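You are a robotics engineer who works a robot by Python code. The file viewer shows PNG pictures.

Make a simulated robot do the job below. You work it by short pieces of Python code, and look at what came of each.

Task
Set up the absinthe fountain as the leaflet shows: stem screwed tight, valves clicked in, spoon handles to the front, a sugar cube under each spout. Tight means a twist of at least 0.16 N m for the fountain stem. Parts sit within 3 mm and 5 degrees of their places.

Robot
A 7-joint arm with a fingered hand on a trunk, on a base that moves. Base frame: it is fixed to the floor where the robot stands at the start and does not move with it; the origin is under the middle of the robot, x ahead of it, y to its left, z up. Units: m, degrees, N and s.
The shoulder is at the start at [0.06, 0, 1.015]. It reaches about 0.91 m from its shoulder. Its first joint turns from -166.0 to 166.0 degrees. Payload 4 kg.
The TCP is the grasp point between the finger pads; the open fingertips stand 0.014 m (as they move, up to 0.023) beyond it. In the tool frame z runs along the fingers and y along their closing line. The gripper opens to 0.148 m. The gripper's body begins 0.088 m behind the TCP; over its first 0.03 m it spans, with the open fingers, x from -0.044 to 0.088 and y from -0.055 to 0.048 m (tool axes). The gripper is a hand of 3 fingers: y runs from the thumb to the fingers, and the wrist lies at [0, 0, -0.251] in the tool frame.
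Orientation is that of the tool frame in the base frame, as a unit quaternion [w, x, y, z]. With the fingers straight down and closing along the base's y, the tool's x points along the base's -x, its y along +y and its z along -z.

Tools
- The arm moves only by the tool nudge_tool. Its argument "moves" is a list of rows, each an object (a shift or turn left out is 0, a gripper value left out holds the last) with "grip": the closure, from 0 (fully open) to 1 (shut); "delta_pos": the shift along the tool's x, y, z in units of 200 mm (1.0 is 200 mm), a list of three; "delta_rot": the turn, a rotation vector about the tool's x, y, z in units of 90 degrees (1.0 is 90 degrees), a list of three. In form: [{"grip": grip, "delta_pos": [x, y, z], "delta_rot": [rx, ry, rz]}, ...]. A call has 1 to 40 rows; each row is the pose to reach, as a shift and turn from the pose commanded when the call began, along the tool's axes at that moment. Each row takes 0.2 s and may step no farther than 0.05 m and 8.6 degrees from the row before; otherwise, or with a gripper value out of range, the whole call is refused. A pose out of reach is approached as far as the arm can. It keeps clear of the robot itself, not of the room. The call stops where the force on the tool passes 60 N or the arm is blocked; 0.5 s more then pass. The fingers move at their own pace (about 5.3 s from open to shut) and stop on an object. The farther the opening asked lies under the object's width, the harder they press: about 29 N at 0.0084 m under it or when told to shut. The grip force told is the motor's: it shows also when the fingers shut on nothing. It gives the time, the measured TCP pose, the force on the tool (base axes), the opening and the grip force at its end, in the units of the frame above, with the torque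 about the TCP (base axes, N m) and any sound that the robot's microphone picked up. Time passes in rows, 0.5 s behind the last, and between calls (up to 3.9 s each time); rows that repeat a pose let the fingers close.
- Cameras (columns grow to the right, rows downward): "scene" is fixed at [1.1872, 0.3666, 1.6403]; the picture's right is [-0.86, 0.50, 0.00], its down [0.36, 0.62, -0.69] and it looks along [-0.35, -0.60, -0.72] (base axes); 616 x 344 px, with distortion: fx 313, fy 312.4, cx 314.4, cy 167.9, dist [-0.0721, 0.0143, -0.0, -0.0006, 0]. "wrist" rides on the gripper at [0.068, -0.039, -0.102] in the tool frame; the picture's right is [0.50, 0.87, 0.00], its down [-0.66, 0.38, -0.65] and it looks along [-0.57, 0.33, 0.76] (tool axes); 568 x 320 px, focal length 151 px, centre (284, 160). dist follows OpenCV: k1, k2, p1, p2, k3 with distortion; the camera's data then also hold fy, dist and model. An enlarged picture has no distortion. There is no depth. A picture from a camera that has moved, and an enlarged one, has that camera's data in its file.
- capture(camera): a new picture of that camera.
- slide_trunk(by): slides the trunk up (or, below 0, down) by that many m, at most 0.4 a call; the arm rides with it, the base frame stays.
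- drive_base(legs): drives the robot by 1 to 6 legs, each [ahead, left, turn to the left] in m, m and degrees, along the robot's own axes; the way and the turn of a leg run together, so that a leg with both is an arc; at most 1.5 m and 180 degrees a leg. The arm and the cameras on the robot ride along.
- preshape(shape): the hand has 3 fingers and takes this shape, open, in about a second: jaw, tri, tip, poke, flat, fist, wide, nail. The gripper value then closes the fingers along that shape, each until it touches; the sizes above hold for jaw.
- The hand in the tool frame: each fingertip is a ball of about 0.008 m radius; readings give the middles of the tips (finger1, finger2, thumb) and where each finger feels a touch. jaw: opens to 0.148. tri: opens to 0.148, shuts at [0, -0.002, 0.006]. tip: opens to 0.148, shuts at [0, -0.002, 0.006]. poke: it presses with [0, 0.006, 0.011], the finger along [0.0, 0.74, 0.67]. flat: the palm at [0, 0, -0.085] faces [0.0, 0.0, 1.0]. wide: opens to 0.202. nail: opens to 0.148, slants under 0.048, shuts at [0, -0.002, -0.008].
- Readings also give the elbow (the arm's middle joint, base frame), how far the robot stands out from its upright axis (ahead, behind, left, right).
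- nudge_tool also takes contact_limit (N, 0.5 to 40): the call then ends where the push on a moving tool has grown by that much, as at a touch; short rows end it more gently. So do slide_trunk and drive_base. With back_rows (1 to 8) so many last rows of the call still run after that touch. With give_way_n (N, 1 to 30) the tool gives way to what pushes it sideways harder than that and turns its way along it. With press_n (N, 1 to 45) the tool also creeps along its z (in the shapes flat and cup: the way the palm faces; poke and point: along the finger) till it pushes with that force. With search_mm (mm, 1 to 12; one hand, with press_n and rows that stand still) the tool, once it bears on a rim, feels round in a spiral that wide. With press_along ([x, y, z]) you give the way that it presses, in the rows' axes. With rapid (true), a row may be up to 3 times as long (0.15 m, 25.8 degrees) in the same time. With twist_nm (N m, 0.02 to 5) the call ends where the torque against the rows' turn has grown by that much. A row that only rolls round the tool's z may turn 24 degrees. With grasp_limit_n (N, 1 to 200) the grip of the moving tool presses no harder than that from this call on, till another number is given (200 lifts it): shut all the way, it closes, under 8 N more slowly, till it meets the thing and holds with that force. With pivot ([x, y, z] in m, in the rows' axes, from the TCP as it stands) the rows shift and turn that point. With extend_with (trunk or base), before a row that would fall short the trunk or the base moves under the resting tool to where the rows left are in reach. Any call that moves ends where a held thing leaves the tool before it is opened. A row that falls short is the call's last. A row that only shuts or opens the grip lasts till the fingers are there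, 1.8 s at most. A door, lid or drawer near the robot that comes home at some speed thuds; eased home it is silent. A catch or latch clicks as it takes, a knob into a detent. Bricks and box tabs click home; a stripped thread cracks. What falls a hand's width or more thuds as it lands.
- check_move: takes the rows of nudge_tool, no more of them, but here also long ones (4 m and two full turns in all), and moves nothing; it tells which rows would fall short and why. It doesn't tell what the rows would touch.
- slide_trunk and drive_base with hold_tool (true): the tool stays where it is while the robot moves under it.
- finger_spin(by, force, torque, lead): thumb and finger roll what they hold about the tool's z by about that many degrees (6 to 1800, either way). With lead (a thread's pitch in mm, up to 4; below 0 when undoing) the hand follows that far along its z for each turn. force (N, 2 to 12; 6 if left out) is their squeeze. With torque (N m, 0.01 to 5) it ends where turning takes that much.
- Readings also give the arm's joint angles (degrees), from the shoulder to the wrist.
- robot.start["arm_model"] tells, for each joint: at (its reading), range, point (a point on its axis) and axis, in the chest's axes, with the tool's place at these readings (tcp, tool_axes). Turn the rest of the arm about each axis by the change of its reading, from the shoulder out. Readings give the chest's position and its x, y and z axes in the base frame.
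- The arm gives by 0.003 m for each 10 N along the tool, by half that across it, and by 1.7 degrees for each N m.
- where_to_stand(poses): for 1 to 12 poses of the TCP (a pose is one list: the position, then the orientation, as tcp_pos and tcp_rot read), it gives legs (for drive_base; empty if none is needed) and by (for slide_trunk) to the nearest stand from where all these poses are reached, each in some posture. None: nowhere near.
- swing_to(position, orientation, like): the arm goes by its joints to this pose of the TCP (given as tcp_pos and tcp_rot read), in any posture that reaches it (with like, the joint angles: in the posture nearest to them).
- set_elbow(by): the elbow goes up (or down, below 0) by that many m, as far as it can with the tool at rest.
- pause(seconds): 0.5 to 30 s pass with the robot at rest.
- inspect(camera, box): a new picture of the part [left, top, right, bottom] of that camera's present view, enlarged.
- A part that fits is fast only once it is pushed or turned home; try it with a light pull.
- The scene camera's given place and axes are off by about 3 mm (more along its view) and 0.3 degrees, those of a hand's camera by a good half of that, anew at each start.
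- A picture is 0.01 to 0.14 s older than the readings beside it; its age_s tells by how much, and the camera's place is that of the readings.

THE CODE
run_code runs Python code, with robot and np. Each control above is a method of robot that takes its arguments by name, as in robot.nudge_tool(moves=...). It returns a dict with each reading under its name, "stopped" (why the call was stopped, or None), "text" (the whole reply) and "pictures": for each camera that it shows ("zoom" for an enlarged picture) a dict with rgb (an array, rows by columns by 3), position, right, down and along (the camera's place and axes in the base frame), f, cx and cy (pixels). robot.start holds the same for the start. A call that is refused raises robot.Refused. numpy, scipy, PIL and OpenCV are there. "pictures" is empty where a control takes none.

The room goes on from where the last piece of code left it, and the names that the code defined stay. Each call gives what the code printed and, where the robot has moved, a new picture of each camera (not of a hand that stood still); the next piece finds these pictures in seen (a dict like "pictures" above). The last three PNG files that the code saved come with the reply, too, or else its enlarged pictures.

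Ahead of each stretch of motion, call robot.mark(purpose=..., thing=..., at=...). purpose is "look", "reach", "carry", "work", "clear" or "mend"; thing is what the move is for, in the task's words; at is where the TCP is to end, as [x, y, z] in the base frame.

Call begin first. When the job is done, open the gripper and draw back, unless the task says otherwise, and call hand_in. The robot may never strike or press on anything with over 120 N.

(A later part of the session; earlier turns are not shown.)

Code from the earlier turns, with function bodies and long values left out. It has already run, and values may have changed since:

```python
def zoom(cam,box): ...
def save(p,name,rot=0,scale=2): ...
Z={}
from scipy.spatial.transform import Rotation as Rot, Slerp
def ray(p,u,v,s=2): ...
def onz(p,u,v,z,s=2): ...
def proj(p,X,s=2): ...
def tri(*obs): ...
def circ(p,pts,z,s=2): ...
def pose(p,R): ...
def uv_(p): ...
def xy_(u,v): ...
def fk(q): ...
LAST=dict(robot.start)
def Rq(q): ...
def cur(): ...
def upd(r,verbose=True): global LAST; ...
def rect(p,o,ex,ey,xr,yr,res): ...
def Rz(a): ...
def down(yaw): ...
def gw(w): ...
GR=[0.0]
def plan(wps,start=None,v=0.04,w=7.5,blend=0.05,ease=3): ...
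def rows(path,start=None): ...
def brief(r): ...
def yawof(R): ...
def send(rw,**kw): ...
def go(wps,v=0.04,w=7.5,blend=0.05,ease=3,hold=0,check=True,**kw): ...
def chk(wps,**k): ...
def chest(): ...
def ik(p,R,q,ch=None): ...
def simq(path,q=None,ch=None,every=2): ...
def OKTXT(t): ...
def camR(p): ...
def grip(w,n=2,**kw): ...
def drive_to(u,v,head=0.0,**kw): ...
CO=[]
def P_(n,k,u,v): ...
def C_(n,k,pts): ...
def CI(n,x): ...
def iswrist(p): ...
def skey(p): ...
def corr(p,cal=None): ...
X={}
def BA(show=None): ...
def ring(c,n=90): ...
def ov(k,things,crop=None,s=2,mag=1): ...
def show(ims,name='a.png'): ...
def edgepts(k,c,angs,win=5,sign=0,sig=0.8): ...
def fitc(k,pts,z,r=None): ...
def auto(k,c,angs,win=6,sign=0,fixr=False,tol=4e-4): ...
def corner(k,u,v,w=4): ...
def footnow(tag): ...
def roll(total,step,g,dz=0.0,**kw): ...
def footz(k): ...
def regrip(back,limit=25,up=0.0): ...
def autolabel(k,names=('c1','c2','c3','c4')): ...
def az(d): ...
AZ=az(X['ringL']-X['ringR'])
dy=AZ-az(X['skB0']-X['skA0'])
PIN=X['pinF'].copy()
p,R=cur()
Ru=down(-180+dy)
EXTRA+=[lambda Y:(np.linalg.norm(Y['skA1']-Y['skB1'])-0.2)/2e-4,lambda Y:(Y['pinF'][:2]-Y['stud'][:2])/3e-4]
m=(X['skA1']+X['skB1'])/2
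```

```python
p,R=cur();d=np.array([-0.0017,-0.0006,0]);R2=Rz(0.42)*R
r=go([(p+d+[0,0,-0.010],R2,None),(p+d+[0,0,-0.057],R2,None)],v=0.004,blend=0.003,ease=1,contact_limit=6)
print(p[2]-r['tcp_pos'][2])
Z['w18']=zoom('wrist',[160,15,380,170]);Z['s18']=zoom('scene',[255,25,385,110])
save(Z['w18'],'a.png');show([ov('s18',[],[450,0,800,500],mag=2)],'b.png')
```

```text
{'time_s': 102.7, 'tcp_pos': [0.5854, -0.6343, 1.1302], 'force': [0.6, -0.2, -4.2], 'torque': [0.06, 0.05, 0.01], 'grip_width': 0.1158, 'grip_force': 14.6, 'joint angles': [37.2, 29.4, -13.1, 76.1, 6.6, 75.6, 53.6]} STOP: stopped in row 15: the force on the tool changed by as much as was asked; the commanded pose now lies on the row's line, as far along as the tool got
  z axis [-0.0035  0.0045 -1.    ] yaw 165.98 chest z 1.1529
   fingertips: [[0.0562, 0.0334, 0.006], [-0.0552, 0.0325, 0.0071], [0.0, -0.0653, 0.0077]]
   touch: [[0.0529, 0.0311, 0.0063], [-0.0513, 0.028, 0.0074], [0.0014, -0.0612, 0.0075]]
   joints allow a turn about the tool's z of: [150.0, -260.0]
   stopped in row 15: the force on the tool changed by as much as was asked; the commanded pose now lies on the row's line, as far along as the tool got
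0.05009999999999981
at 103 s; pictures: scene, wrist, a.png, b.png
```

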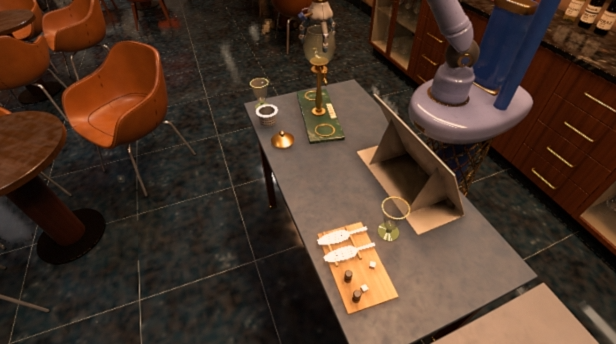

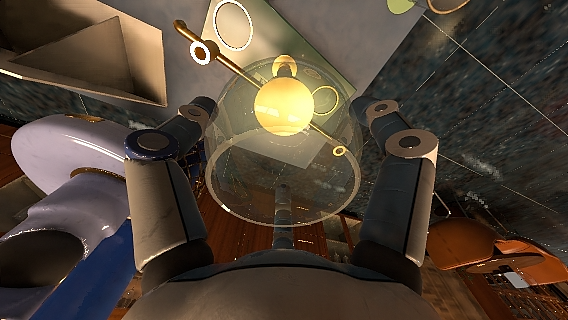

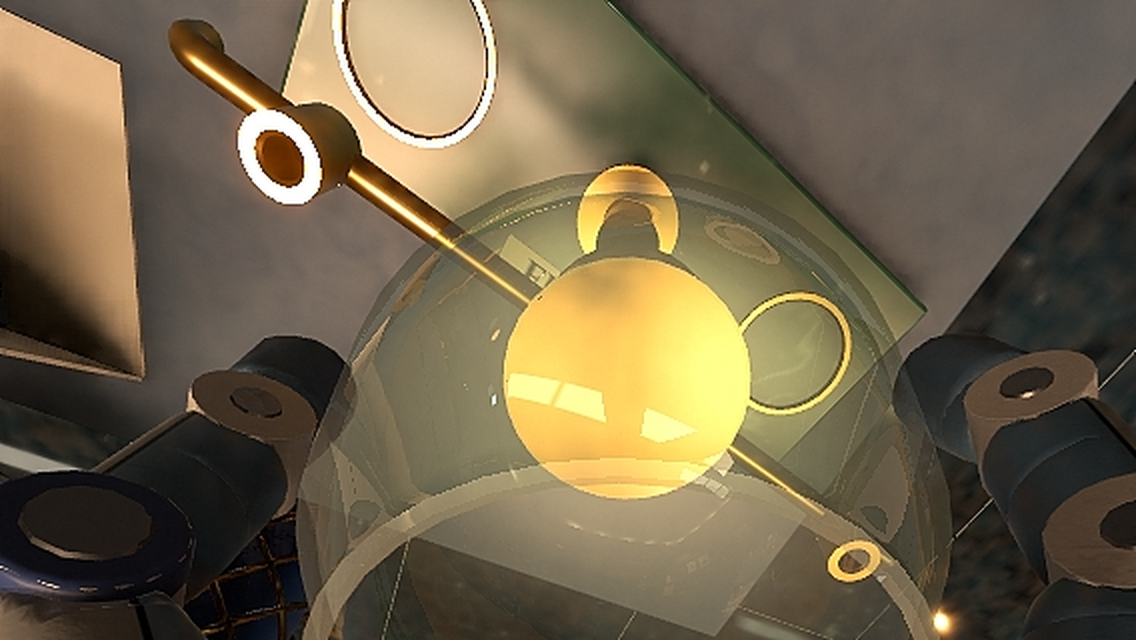

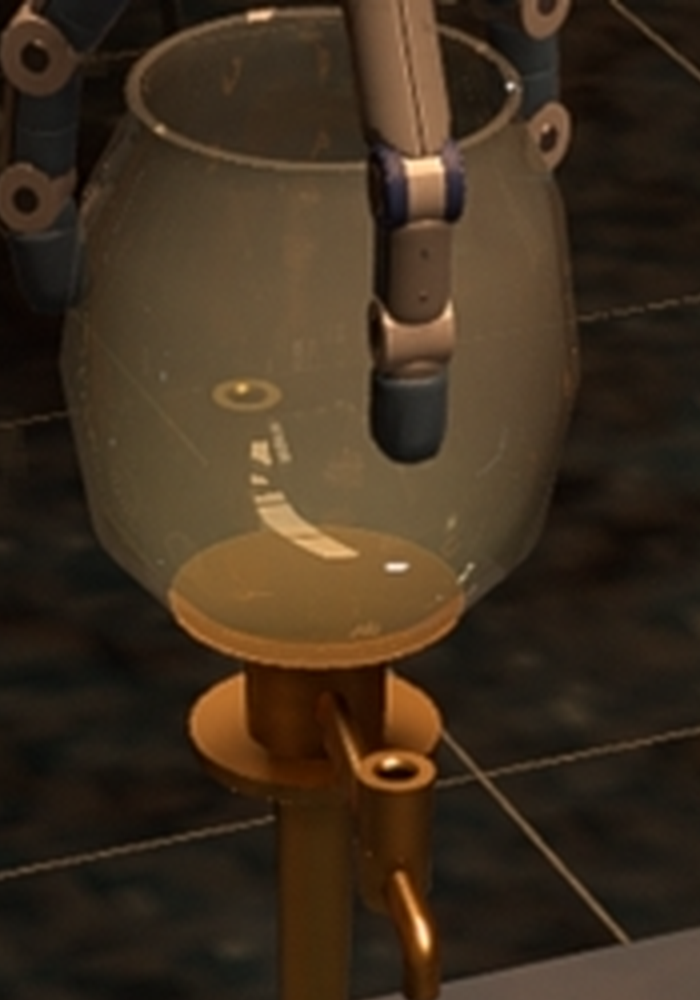

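```python
C_('ringL','w18',[(332,22),(497,62),(432,149)]);C_('ringR','w18',[(852,342),(803,292),(779,415)]);C_('footF','w18',[(578,220),(679,220),(628,165)])
P_('skB2','w18',279.5,157);P_('skA2','w18',854,561.5);P_('skB2','s18',450+396/2,770/2);P_('skA2','s18',450+246/2,394/2)
EXTRA+=[lambda Y:(np.linalg.norm(Y['skA2']-Y['skB2'])-0.2)/2e-4]
CO[:]=[(n,k,[p for p in pts if p!=(330,521)]) for n,k,pts in CO]
BA(['pinF','skA2','skB2'])
m=(X['skA2']+X['skB2'])/2;print('mid-pin',(m-X['pinF'])*1000,'az',az(X['skB2']-X['skA2']),az(X['ringL']-X['ringR']))
```

```text
scene [-1.652   1.043  -3.2185  3.0232  0.0339  0.602 ] wrist [ 0.1199 -0.2996 -0.4388 -1.5342  1.0435 -1.1163]
pinF [ 0.5859 -0.634   1.0393] sd mm [0.4 0.4 1.7]
skA2 [ 0.5518 -0.7281  1.0559] sd mm [0.6 0.5 1.7]
skB2 [ 0.6205 -0.5402  1.0557] sd mm [0.5 0.5 1.7]
mid-pin [ 0.2128 -0.1842 16.5091] az 69.91320610386254 70.31770837154455
at 103 s; pictures: none, as the robot has not moved
```

```python
robot.mark(purpose='clear',thing='urn',at=[0.586,-0.634,1.22])
p,R=cur();R2=Rz(0.5)*R
path=[(p,R2,GR[0])]*2+[(p,R2,0.0)]*2+plan([(p+[0,0,0.085],R2,0.0)],start=(p,R2),v=0.025)
r=send(rows(path))
Z['s19']=zoom('scene',[255,25,385,110]);Z['w19']=zoom('wrist',[190,10,380,160])
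P_('v1','valves',520,213);P_('v1','w9u',313,519);P_('v2','valves',620,451);P_('v2','w9u',290,558)
P_('bd1','valves',1098,492);P_('bd1','w9u',546,602);P_('bd1','w10u',340,579)
P_('bd2','spoons',721,117);P_('bd2','w9u',682,459);P_('bd2','w10u',530,452)
BA(['v1','v2','bd1','bd2']);print(uv_(X['v1']),uv_(X['v2']))
ax=np.array([np.cos(np.radians(AZ)),np.sin(np.radians(AZ)),0]);fr=np.array([-ax[1],ax[0],0])
C0=np.r_[X['pinF'][:2],0]
show([ov('w19',[C0+0.1*ax+[0,0,1.0558],C0-0.1*ax+[0,0,1.0558],'ringL','ringR'])],'a.png')
show([ov('s19',[C0+0.1*ax+[0,0,1.0558],C0-0.1*ax+[0,0,1.0558]],[500,150,730,450],mag=2)],'b.png')
```

```text
{'time_s': 106.3, 'tcp_pos': [0.5838, -0.6339, 1.2151], 'force': [0.8, 0.0, 0.9], 'torque': [-0.01, 0.0, 0.0], 'grip_width': 0.1476, 'grip_force': 0.1, 'joint angles': [37.8, 28.5, -13.5, 62.7, 6.5, 89.7, 53.3]} STOP: None
  z axis [-0.0015  0.0042 -1.    ] yaw 166.67 chest z 1.153
   fingertips: [[0.0699, 0.0411, 0.0055], [-0.0712, 0.0409, 0.0062], [0.0007, -0.0824, 0.0065]]
   joints allow a turn about the tool's z of: [130.0, -240.0]
scene [-1.9724  0.6989 -3.4955  2.6549  0.2618  0.6096] wrist [ 0.1015 -0.3484 -0.3332 -1.4412  1.1187 -1.0931]
v1 [0.9145 0.0814 0.8239] sd mm [0.9 1.  1.8]
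v2 [0.9274 0.1405 0.8251] sd mm [0.9 1.  1.8]
bd1 [0.8218 0.1949 0.7862] sd mm [0.9 1.  1.8]
bd2 [ 0.7666 -0.0588  0.7866] sd mm [0.7 0.8 1.7]
[0.5273 0.9776] [0.532 1.038]
at 106 s; pictures: scene, wrist, a.png, b.png
```

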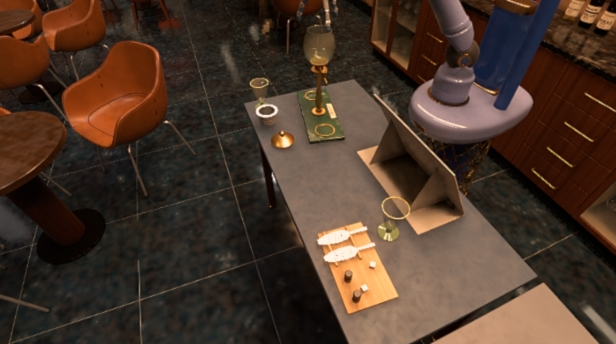

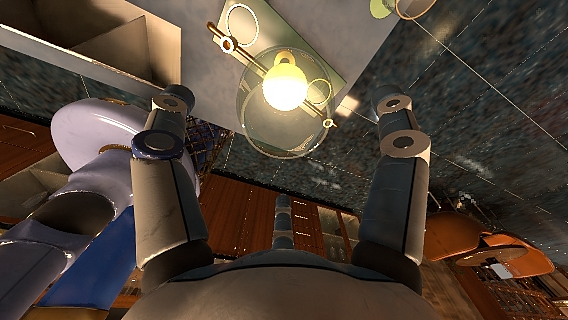

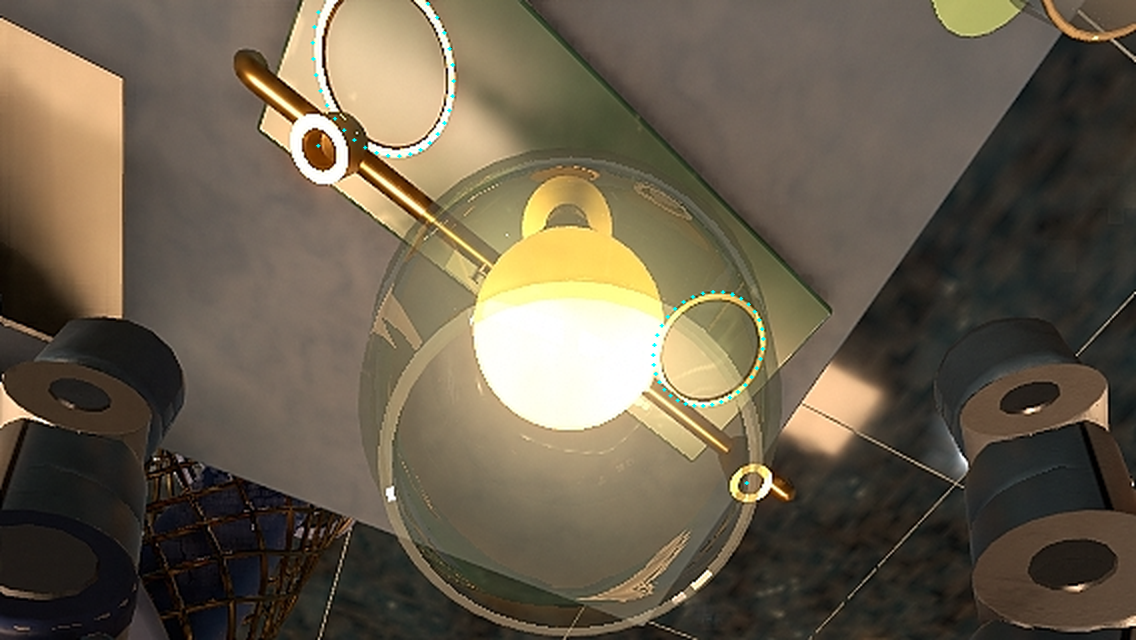

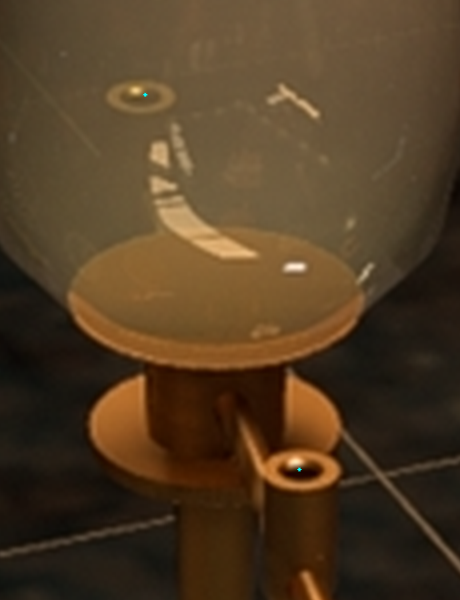

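```python
P_('skL','w19',319,149);P_('skR','w19',751,482);P_('skL','s19',500+302/2,150+469/2);P_('skR','s19',500+141/2,150+96/2)
C_('ringL','w19',[(313,45),(457,75),(402,159)]);C_('ringR','w19',[(766,340),(717,292),(700,407)])
def tilt(yaw,deg): return down(yaw)*Rot.from_euler('x',-deg,degrees=True)
robot.mark(purpose='reach',thing='valve',at=[0.9145,0.0814,0.822])
r=drive_to(-0.148,0.845,12.0)
Rv=tilt(-85,6)
path=chk([(np.r_[X['v1'][:2],0.875],Rv,gw(0.04))]);print(simq(path))
```

```text
{'time_s': 108.2, 'tcp_pos': [0.7083, -0.227, 1.2146], 'force': [-0.8, 0.0, -0.2], 'torque': [-0.03, -0.02, -0.01], 'grip_width': 0.1476, 'grip_force': 0.0, 'joint angles': [37.6, 28.3, -13.6, 62.8, 6.3, 89.6, 53.4]} STOP: None
  z axis [-0.002 -0.004 -1.   ] yaw 178.62 chest z 1.1532
   fingertips: [[0.0699, 0.0411, 0.0055], [-0.0712, 0.0409, 0.0062], [0.0007, -0.0824, 0.0065]]
  base [0.2203, 0.0438, 12.0] [-0.1554  0.8461] [0.522, 0.325, 0.314, 0.434]
15 rows: every row is in reach
fingertips at the last pose, as now bent (base frame): [[0.948, 0.156, 0.875], [0.961, 0.015, 0.875], [0.833, 0.075, 0.862]]
(array([ 14.8876,  63.5431,   9.713 ,  60.371 , -10.5592,  50.8436,   2.2328]), np.float64(0.013828521605545315))
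at 108 s; pictures: scene, wrist
```

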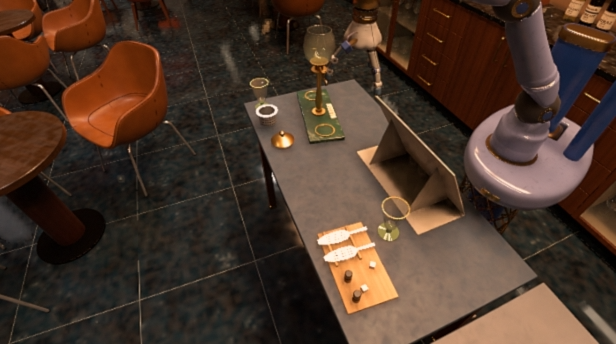

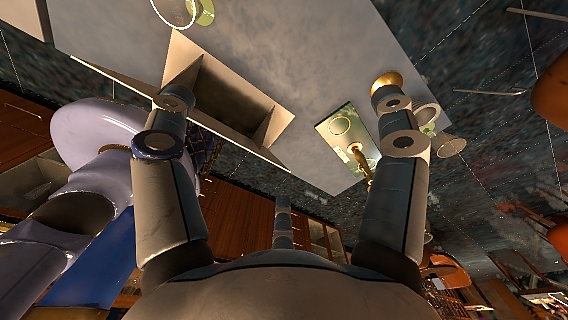

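```python
r=go([([0.895,0.05,0.97],tilt(-95,5),gw(0.035)),(np.r_[X['v1'][:2],0.858],Rv,gw(0.035))],blend=0.08,hold=1)
Z['w20']=zoom('wrist',[205,45,365,175]);Z['w20all']=zoom('wrist',[140,0,440,200]);Z['s20']=zoom('scene',[305,245,408,313])
show([ov('w20',['v1','v2'])],'a.png');save(Z['s20'],'b.png',scale=1)
```

```text
{'time_s': 112.1, 'tcp_pos': [0.9131, 0.0798, 0.8594], 'force': [-0.6, -0.2, -0.7], 'torque': [-0.01, -0.02, 0.02], 'grip_width': 0.034, 'grip_force': 0.0, 'joint angles': [13.8, 64.9, 8.0, 60.2, -9.0, 49.6, 1.5]} STOP: None
  z axis [ 0.0998  0.0117 -0.9949] yaw -84.72 chest z 1.1529
   fingertips: [[0.0222, 0.0129, 0.0059], [-0.0219, 0.0121, 0.0058], [0.0007, -0.0258, 0.0054]]
   joints allow a turn about the tool's z of: [200.0, -190.0]
at 112 s; pictures: scene, wrist, a.png, b.png
```

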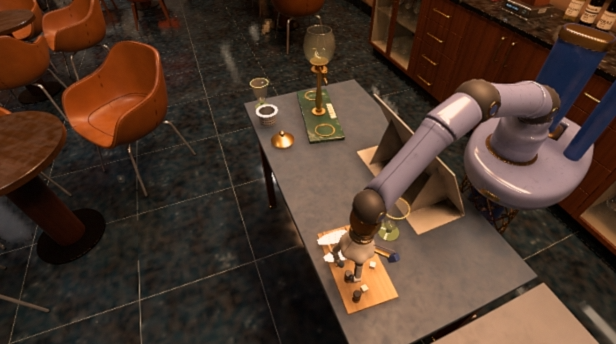

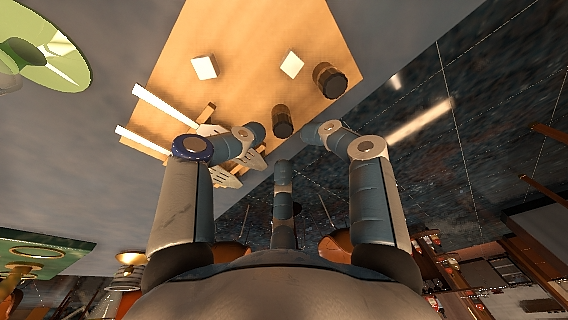

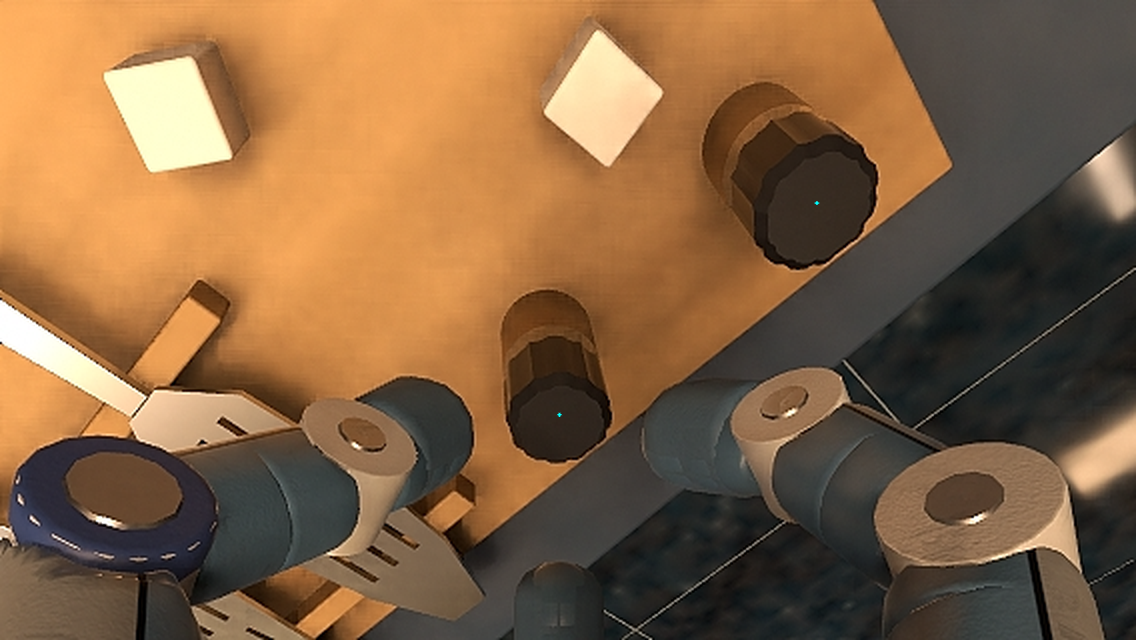

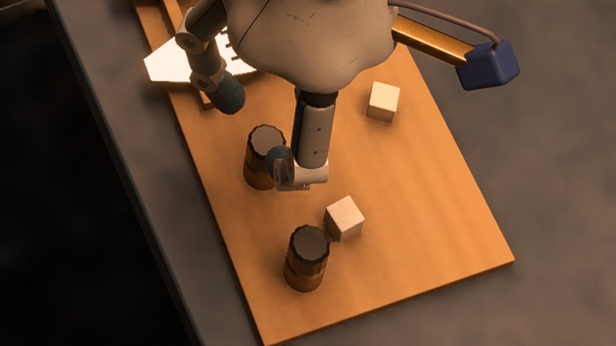

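```python
P_('v1','w20',559,420);P_('v2','w20',816,204)
cw=[(104,72),(192,55),(233,158),(151,172)];cs=[(770,73),(830,88),(819,146),(758,129)]
cw2=[(597,28),(663,93),(607,167),(544,111)];cs2=[(711,339),(748,395),(695,427),(657,369)]
for nm,a,b in (('cu1',cw,cs),('cu2',cw2,cs2)):
    A=[onz(corr(Z['w20']),*q,0.8025) for q in a];Bq=[onz(corr(Z['valves']),*q,0.8025) for q in b]
    for i,q in enumerate(a):
        j=int(np.argmin([np.linalg.norm(A[i]-x) for x in Bq]));P_(f'{nm}{i}','w20',*q);P_(f'{nm}{i}','valves',*b[j])
BA(['v1','v2','skL','skR']+[f'cu{a}{i}' for a in (1,2) for i in range(4)])
print(fitc('w20',[(506,418),(611,418),(559,372),(556,463)],0.8235)[0])
V1=X['v1'].copy();gp=V1-[0,0,0.0075]
r=go([(gp-Rv.apply([0,0,0.005]),Rv,None)],v=0.015)
r=grip(0.0,n=2,grasp_limit_n=22)
Z['w21']=zoom('wrist',[225,85,345,185]);S21=dict(LAST);show([ov('w21',['v1'])],'a.png')
```

```text
scene [-1.6806  0.5765 -2.5694  2.8805  0.0518  0.6974] wrist [ 0.1188 -0.3128 -0.3016 -1.351   0.8154 -0.9151]
v1 [0.9144 0.0812 0.8246] sd mm [0.7 0.7 1.8]
v2 [0.927  0.1405 0.8256] sd mm [0.7 0.7 1.7]
skL [ 0.6191 -0.5394  1.0561] sd mm [0.5 0.5 1.7]
skR [ 0.5532 -0.7286  1.0556] sd mm [0.9 1.1 1.9]
cu10 [0.8196 0.0854 0.8016] sd mm [1.  1.1 2.9]
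cu11 [0.8304 0.0952 0.7986] sd mm [0.8 0.9 2.6]
cu12 [0.8416 0.0842 0.8008] sd mm [0.7 0.8 2.3]
cu13 [0.8304 0.0743 0.8024] sd mm [0.8 0.9 2.4]
cu20 [0.8852 0.138  0.8017] sd mm [0.7 0.7 1.9]
cu21 [0.9009 0.1373 0.8017] sd mm [0.7 0.7 1.8]
cu22 [0.9001 0.1216 0.8011] sd mm [0.7 0.7 1.9]
cu23 [0.8846 0.1226 0.8017] sd mm [0.7 0.7 1.9]
[0.915  0.0808 0.8235 0.011 ]
{'time_s': 113.7, 'tcp_pos': [0.9152, 0.0842, 0.8217], 'force': [0.3, -0.1, 0.1], 'torque': [-0.01, 0.0, 0.03], 'grip_width': 0.034, 'grip_force': 0.2, 'joint angles': [13.4, 69.2, 7.7, 58.6, -9.1, 46.2, 1.7]} STOP: None
  z axis [ 0.1112  0.0121 -0.9937] yaw -84.8 chest z 1.1529
   fingertips: [[0.0222, 0.0129, 0.0059], [-0.0219, 0.0121, 0.0058], [0.0007, -0.0258, 0.0054]]
   joints allow a turn about the tool's z of: [200.0, -190.0]
{'time_s': 115.1, 'tcp_pos': [0.9151, 0.0841, 0.8216], 'force': [0.6, -1.0, 0.4], 'torque': [0.0, -0.04, -0.01], 'grip_width': 0.0171, 'grip_force': 15.4, 'joint angles': [13.4, 69.2, 7.7, 58.7, -9.1, 46.2, 1.7]} STOP: None
  z axis [ 0.1112  0.0121 -0.9937] yaw -84.8 chest z 1.1529
   mean force: [-0.09, -0.12, 0.12]
   fingertips: [[0.012, 0.007, 0.0058], [-0.0137, 0.0087, 0.0059], [-0.0002, -0.0162, 0.0052]]
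   touch: [[0.0077, 0.0046, 0.0047], [-0.0099, 0.0056, 0.0059], [0.0002, -0.0114, 0.0063]]
   joints allow a turn about the tool's z of: [200.0, -190.0]
at 115 s; pictures: scene, wrist, a.png
```

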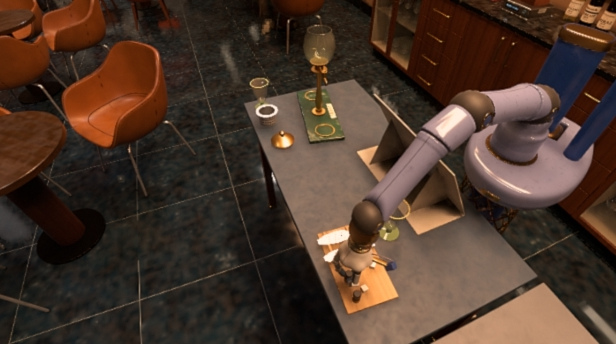

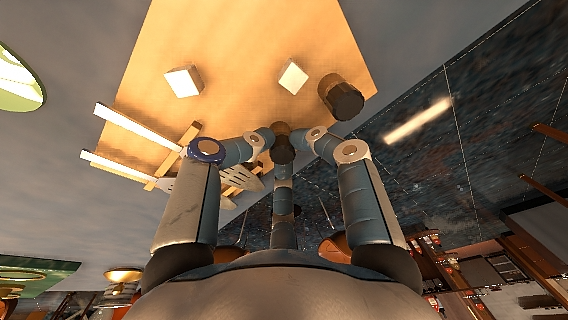

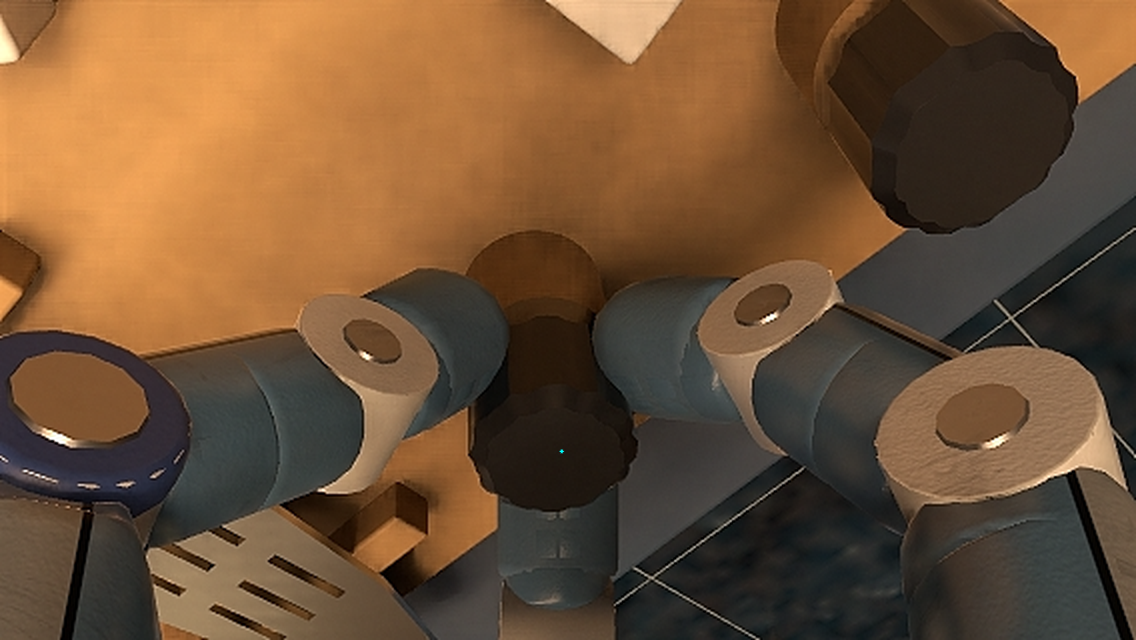

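```python
robot.mark(purpose='carry',thing='valve',at=[0.619,-0.539,1.075])
p,R=cur();RL=tilt(-199.7,6)
r=go([(p+[0,0,0.032],R,None),(p+[0,0,0.10],R,None),([0.80,-0.10,1.09],tilt(-150,6),None),([0.67,-0.28,1.125],RL,None)],v=0.035,blend=0.06,ease=4)
Z['w22']=zoom('wrist',[225,85,345,185])
def szoom(P3,half=52):
    p=robot.start['pictures']['scene'];q=np.asarray(P3)-p['position'];x=q@p['right']/(q@p['along']);y=q@p['down']/(q@p['along']);r2=x*x+y*y;k=1-0.0721*r2+0.0143*r2*r2
    u=x*k*313+314.4;v=y*k*312.4+167.9;h=half*0.558
    u=np.clip(u,half,616-half);v=np.clip(v,h,344-h)
    return zoom('scene',[int(u-half),int(v-h),int(u+half),int(v+h)])
Z['s22']=szoom(cur()[0]+[0,0,0.01]);S22=dict(LAST)
show([ov('w22',[],[400,200,720,600]),ov('s22',[],[450,200,800,500],mag=2.5)],'a.png')
```

```text
{'time_s': 120.0, 'tcp_pos': [0.6681, -0.2801, 1.1289], 'force': [0.6, 0.4, -0.7], 'torque': [0.02, -0.02, -0.01], 'grip_width': 0.0162, 'grip_force': 15.8, 'joint angles': [34.0, 28.1, -23.4, 80.6, 5.1, 70.9, 65.8]} STOP: None
  z axis [-0.0392 -0.1066 -0.9935] yaw 159.92 chest z 1.1541
   fingertips: [[0.012, 0.007, 0.0058], [-0.0137, 0.0087, 0.0059], [-0.0004, -0.0165, 0.0068]]
   touch: [[0.0087, 0.0053, 0.0049], [-0.0095, 0.0066, 0.0062], [0.0001, -0.0125, 0.0066]]
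   joints allow a turn about the tool's z of: [140.0, -260.0]
at 120 s; pictures: scene, wrist, a.png
```

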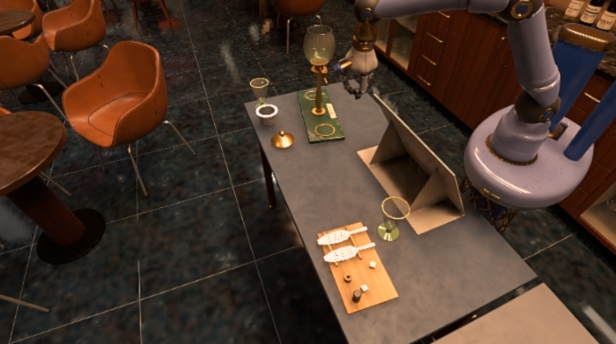

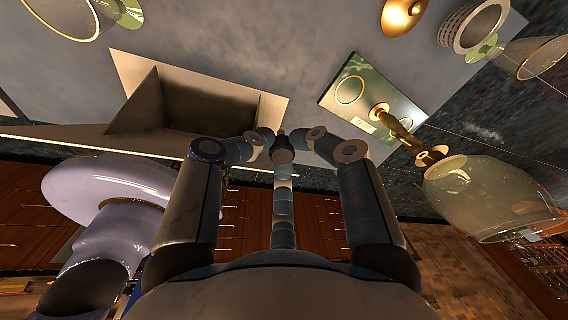

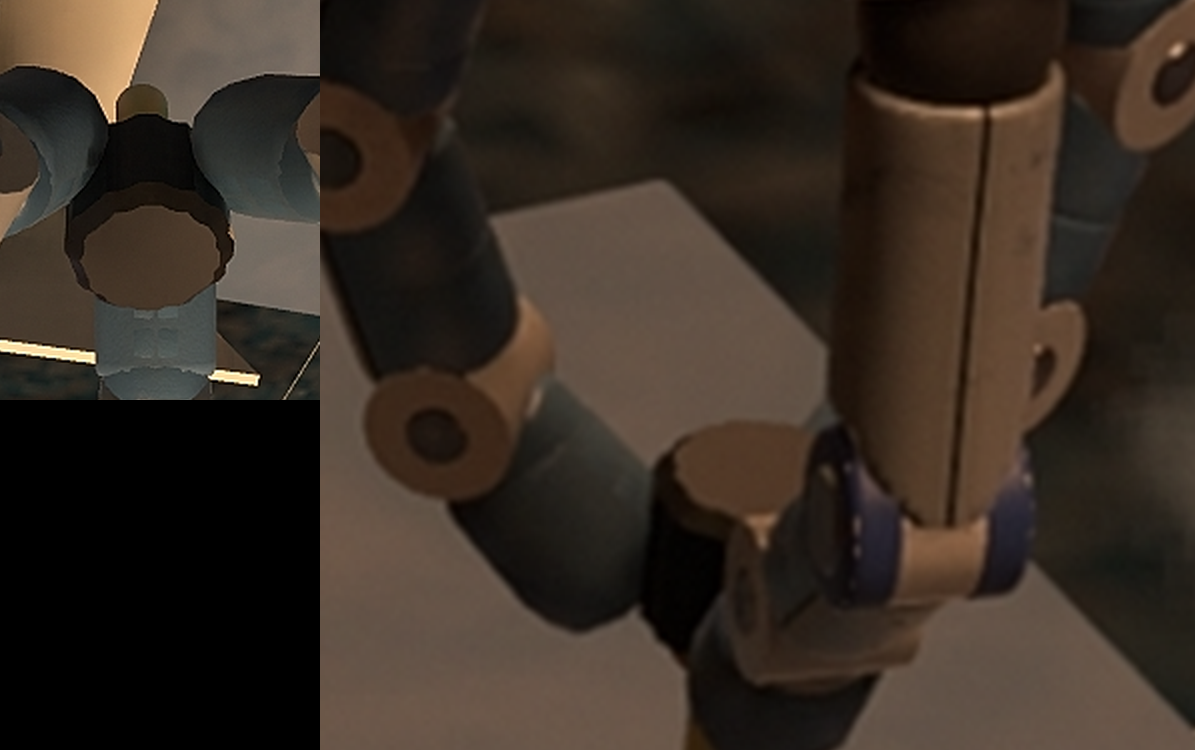

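```python
show([ov('s22',[],[540,340,700,560],mag=4),ov('w22',[],[440,260,660,520],mag=3)],'a.png')
```

```text
at 120 s; pictures: a.png
```

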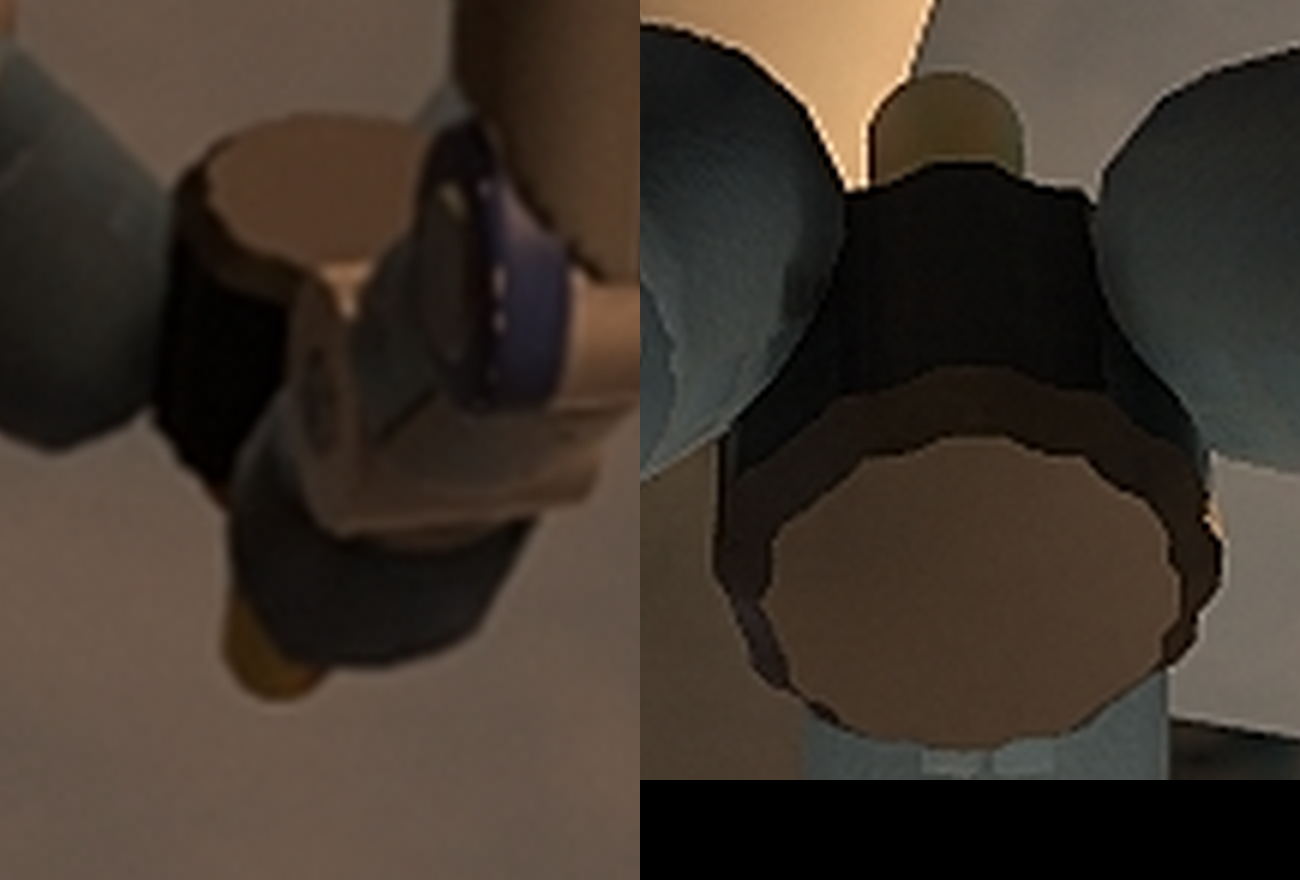

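```python
cw,cs=corr(Z['w22']),corr(Z['s22'])
top=tri((cw,550.7,456),(cs,622.5,387.5));tip=tri((cw,542,306.7),(cs,609.2,503));print(top,tip)
d=tip[0]-top[0];print(np.linalg.norm(d),np.degrees(d/np.linalg.norm(d))[:2])
p,R=cur();print('in tool',R.inv().apply(top[0]-p),R.inv().apply(tip[0]-p))
r=drive_to(-0.152,0.68,12.0)
```

```text
(array([ 0.6674, -0.2772,  1.1359]), [0.2, 0.2]) (array([ 0.6656, -0.2795,  1.0993]), [0.2, 0.2])
0.036700253520844564 [-2.7336 -3.4985]
in tool [-0.0017 -0.0016 -0.0073] [-0.0025 -0.0031  0.0294]
{'time_s': 121.8, 'tcp_pos': [0.6466, -0.4419, 1.129], 'force': [-0.1, 1.0, 0.1], 'torque': [-0.02, -0.02, -0.01], 'grip_width': 0.016, 'grip_force': 16.1, 'joint angles': [34.2, 28.1, -23.3, 80.6, 5.4, 70.9, 65.4]} STOP: None
  z axis [-0.0341 -0.1015 -0.9942] yaw 160.05 chest z 1.1535
   fingertips: [[0.012, 0.007, 0.0058], [-0.0137, 0.0087, 0.0059], [-0.0004, -0.0165, 0.0068]]
   touch: [[0.0082, 0.0043, 0.0053], [-0.0098, 0.0044, 0.006], [0.0004, -0.0122, 0.0051]]
  base [0.201, -0.1163, 11.9] [-0.1528  0.6849] [0.483, 0.344, 0.318, 0.46]
at 122 s; pictures: scene, wrist
```

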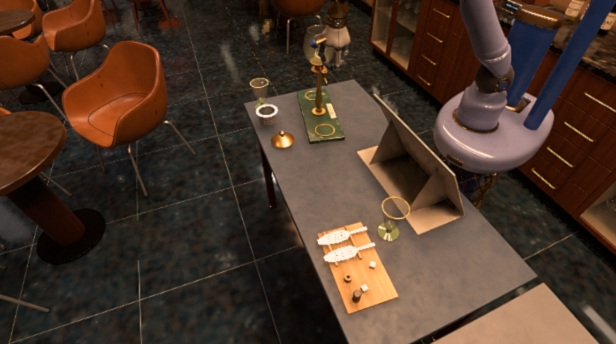

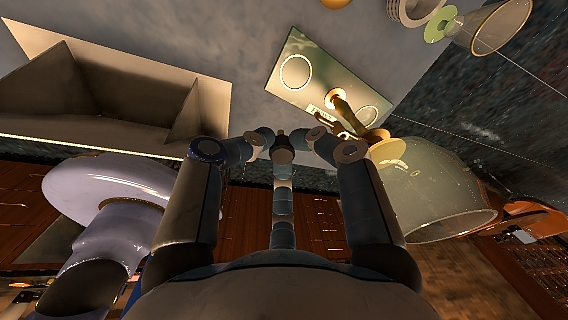

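```python
RL=tilt(-199.7,3.5)*Rot.from_euler('y',0.7,degrees=True)
tipT=np.array([-0.003,-0.0028,0.031])
tg=X['skL']+[0,0,0.010]-RL.apply(tipT)
r=go([(tg+0.01*ax+[0,0,0.012],RL,None),(tg,RL,None)],v=0.015,blend=0.02,hold=2)
Z['w23']=zoom('wrist',[235,95,330,170]);Z['s23']=szoom(X['skL']+[0,0,0.03])
cs=corr(Z['s23']);u,v=proj(cs,X['skL']);print(u,v)
show([ov('s23',['skL'],[u-80,v-170,u+80,v+50],mag=4),ov('w23',[np.r_[X['skL'],0.01]],[430,180,730,620],mag=2)],'a.png')
```

```text
{'time_s': 124.5, 'tcp_pos': [0.6213, -0.5426, 1.0959], 'force': [0.3, -0.6, -0.1], 'torque': [0.01, 0.03, 0.01], 'grip_width': 0.0164, 'grip_force': 15.2, 'joint angles': [48.5, 39.1, -22.1, 67.9, 11.9, 72.9, 52.6]} STOP: None
  z axis [-0.0079 -0.0575 -0.9983] yaw 160.32 chest z 1.1524
   mean force: [0.21, 0.11, -0.7]
   fingertips: [[0.012, 0.007, 0.0058], [-0.0137, 0.0087, 0.0059], [-0.0001, -0.0162, 0.006]]
   touch: [[0.0081, 0.0048, 0.0056], [-0.0105, 0.0048, 0.006], [0.0003, -0.0106, 0.0057]]
   joints allow a turn about the tool's z of: [130.0, -250.0]
620.8154618211897 452.3154773745898
at 124 s; pictures: scene, wrist, a.png
```

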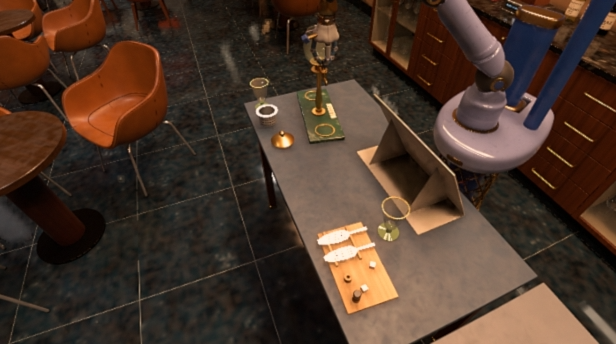

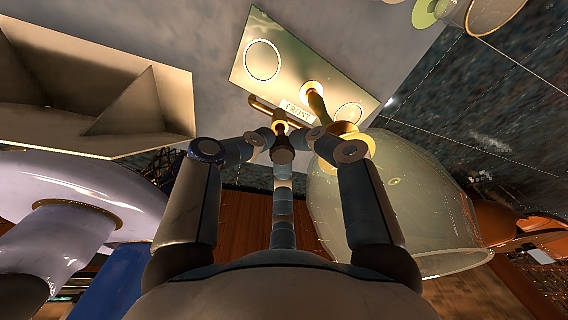

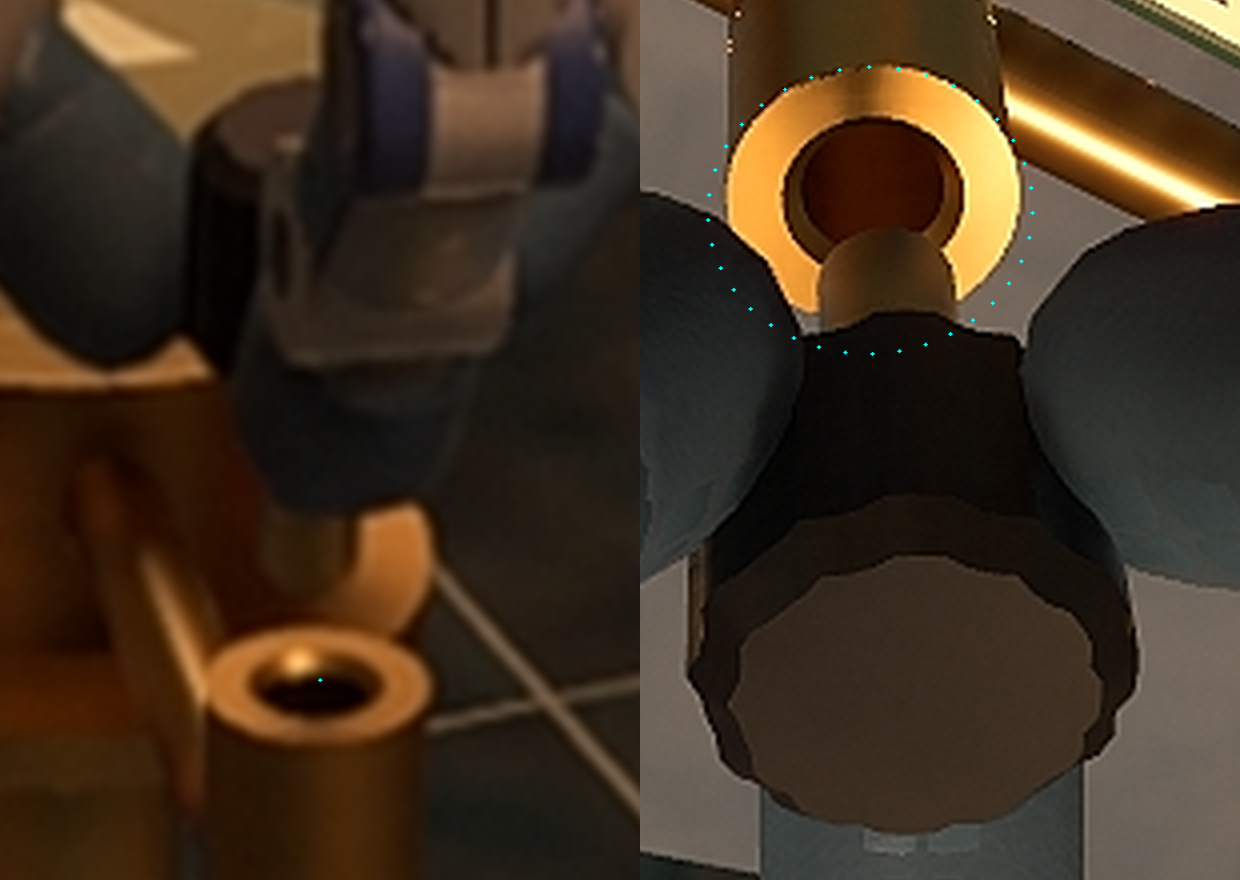

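```python
cw,cs=corr(Z['w23']),corr(Z['s23'])
sS=lambda a,b:(int((u-80)*4)/4+a/4,int((v-170)*4)/4+b/4);sW=lambda a,b:(430+(a-640)/2,180+b/2)
def reltri(cw,cs,refw,refs,refz,pts):
    """shift wrist cam so that the reference agrees with the scene ray at height refz; triangulate pts; return rel. to ref"""
    A=onz(cs,*refs,refz);Bw=onz(cw,*refw,refz);c2=dict(cw,position=cw['position']+A-Bw);print('ref',A,'wrist shift',(A-Bw)*1000)
    out=[]
    for w_,s_ in pts:
        t=tri((c2,*w_),(cs,*s_));print((t[0]-A)*1000,t[1]);out.append(t[0]-A)
    return out
o=reltri(cw,cs,sW(873,196),sS(319,685),1.056,[(sW(889,288),sS(310,552)),(sW(917,692),sS(321,125))])
```

```text
ref [ 0.6194 -0.539   1.056 ] wrist shift [-0.9973  0.2914  0.    ]
[ 0.8379 -0.3947 11.6575] [0.1, 0.1]
[ 0.9747 -0.188  47.797 ] [0.0, 0.0]
at 124 s; pictures: none, as the robot has not moved
```

```python
p,R=cur();d=np.array([-0.0008,0.0004,0]);pv=p.copy()
r=go([(p+d+[0,0,-0.006],R,None),(p+d+[0,0,-0.034],R,None)],v=0.004,blend=0.003,ease=1,contact_limit=6)
print(pv[2]-r['tcp_pos'][2])
Z['w24']=zoom('wrist',[235,95,330,170]);Z['s24']=szoom(X['skL']+[0,0,0.03])
show([ov('s24',['skL'],[u-80,v-120,u+80,v+100],mag=3),ov('w24',[],[430,180,730,620],mag=1.5)],'a.png')
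```

```text
{'time_s': 126.9, 'tcp_pos': [0.6214, -0.5399, 1.0678], 'force': [1.1, 1.7, 3.7], 'torque': [0.01, 0.0, 0.0], 'grip_width': 0.0169, 'grip_force': 21.8, 'joint angles': [48.3, 40.0, -21.9, 71.4, 12.3, 68.6, 52.1]} STOP: stopped in row 9: the force on the tool changed by as much as was asked; the commanded pose now lies on the row's line, as far along as the tool got
  z axis [-0.0082 -0.0594 -0.9982] yaw 160.44 chest z 1.1538
   fingertips: [[0.0118, 0.0066, 0.0053], [-0.0137, 0.0087, 0.0059], [-0.0003, -0.0158, 0.0048]]
   touch: [[0.0081, 0.0043, 0.0051], [-0.0103, 0.0061, 0.005], [0.0005, -0.0122, 0.0056]]
   joints allow a turn about the tool's z of: [140.0, -250.0]
   stopped in row 9: the force on the tool changed by as much as was asked; the commanded pose now lies on the row's line, as far along as the tool got
0.028100000000000014
at 127 s; pictures: scene, wrist, a.png
```

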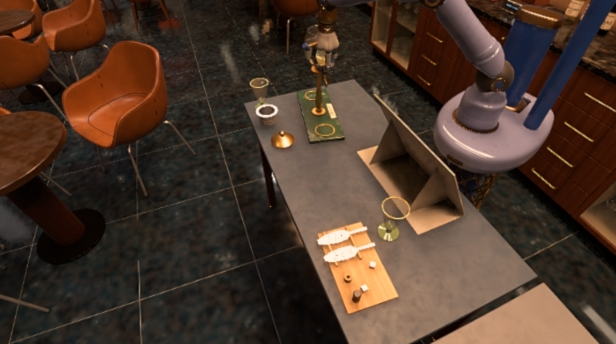

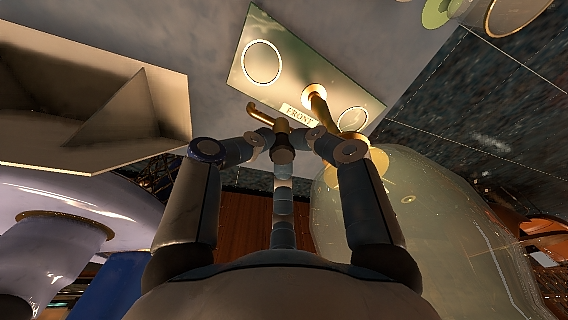

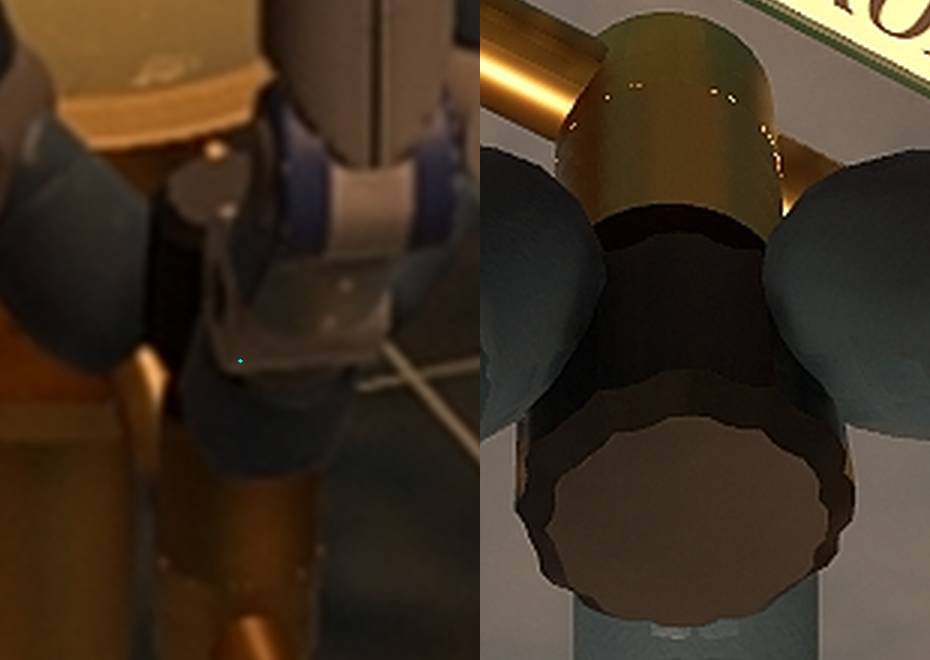

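```python
robot.mark(purpose='work',thing='valve',at=[0.621,-0.540,1.065])
p,R=cur()
r=go([(p+[0,0,-0.006],R,None)],v=0.0012,ease=1,contact_limit=14)
print(pv[2]-r['tcp_pos'][2])
Z['w24']=zoom('wrist',[235,95,330,170]);Z['s24']=szoom(X['skL']+[0,0,0.03])
show([ov('s24',['skL'],[u-80,v-120,u+80,v+100],mag=3),ov('w24',[],[430,180,730,620],mag=1.5)],'a.png')
```

```text
{'time_s': 128.6, 'tcp_pos': [0.6216, -0.5395, 1.0645], 'force': [2.3, 3.8, 9.4], 'torque': [-0.05, 0.07, -0.02], 'grip_width': 0.017, 'grip_force': 21.8, 'joint angles': [48.2, 40.2, -21.8, 71.7, 12.4, 68.1, 52.1]} STOP: None
  z axis [-0.0063 -0.0598 -0.9982] yaw 160.44 chest z 1.1525
   fingertips: [[0.0118, 0.0066, 0.0053], [-0.0138, 0.0071, 0.005], [-0.0003, -0.0158, 0.0048]]
   touch: [[0.0078, 0.0041, 0.005], [-0.0098, 0.0052, 0.0048], [-0.0003, -0.0125, 0.006]]
   joints allow a turn about the tool's z of: [140.0, -250.0]
   heard: snap
0.031400000000000095
at 129 s; pictures: scene, wrist, a.png
```

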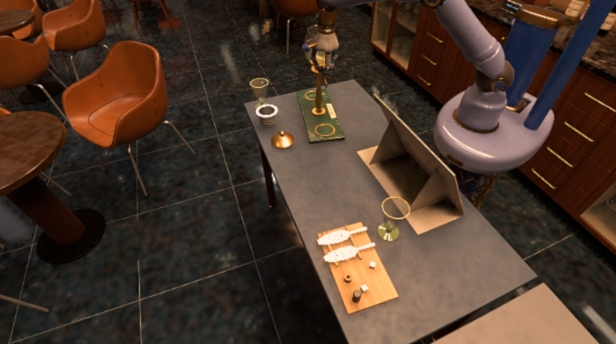

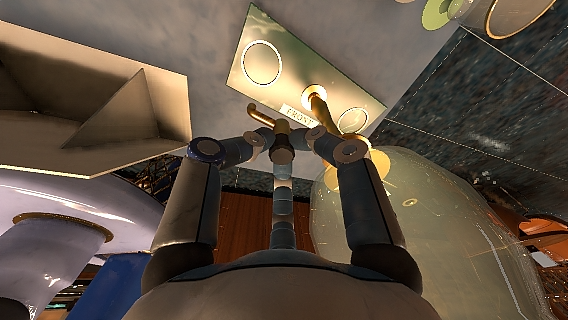

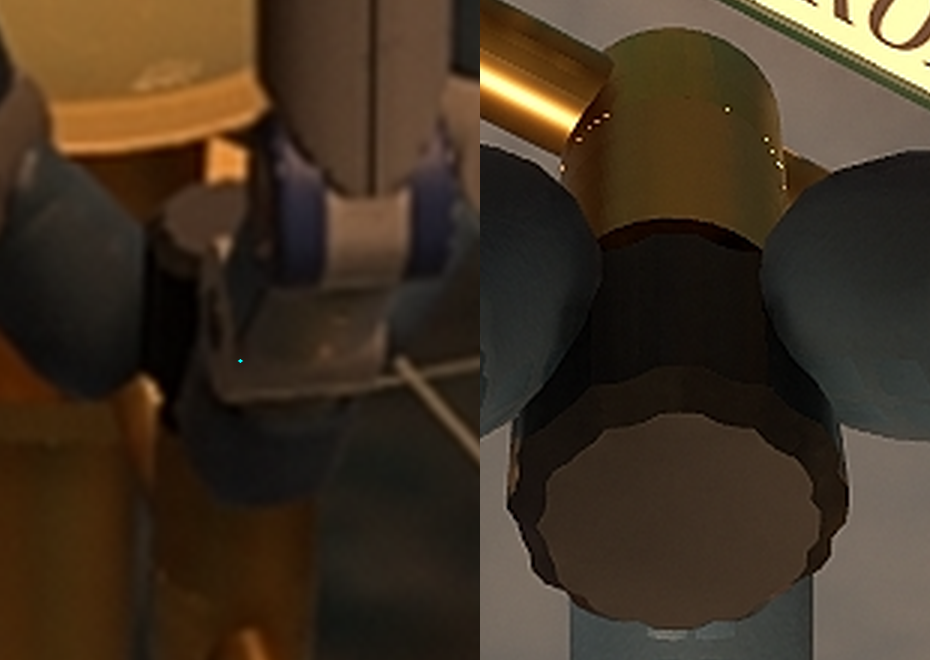

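```python
p,R=cur()
r=go([(p+[0,0.0005,0.0055],R,None)],v=0.002,ease=1,hold=2)
print(pv[2]-r['tcp_pos'][2])
Z['w24']=zoom('wrist',[235,95,330,170]);Z['s24']=szoom(X['skL']+[0,0,0.03])
show([ov('s24',['skL'],[u-80,v-120,u+80,v+100],mag=3),ov('w24',[],[430,180,730,620],mag=1.5)],'a.png')
```

```text
{'time_s': 130.1, 'tcp_pos': [0.6197, -0.5417, 1.0694], 'force': [1.0, 1.4, 2.9], 'torque': [-0.03, 0.07, 0.06], 'grip_width': 0.0179, 'grip_force': 22.3, 'joint angles': [48.3, 40.1, -21.9, 71.2, 12.3, 68.8, 52.1]} STOP: None
  z axis [-0.0082 -0.0594 -0.9982] yaw 160.44 chest z 1.1534
   mean force: [0.41, 0.72, 3.05]
   fingertips: [[0.0118, 0.0066, 0.0053], [-0.0138, 0.0071, 0.005], [-0.0003, -0.0169, 0.0053]]
   touch: [[0.0079, 0.004, 0.0058], [-0.0096, 0.0054, 0.0054], [-0.0004, -0.0119, 0.0046]]
   joints allow a turn about the tool's z of: [140.0, -250.0]
0.02650000000000019
at 130 s; pictures: scene, wrist, a.png
```

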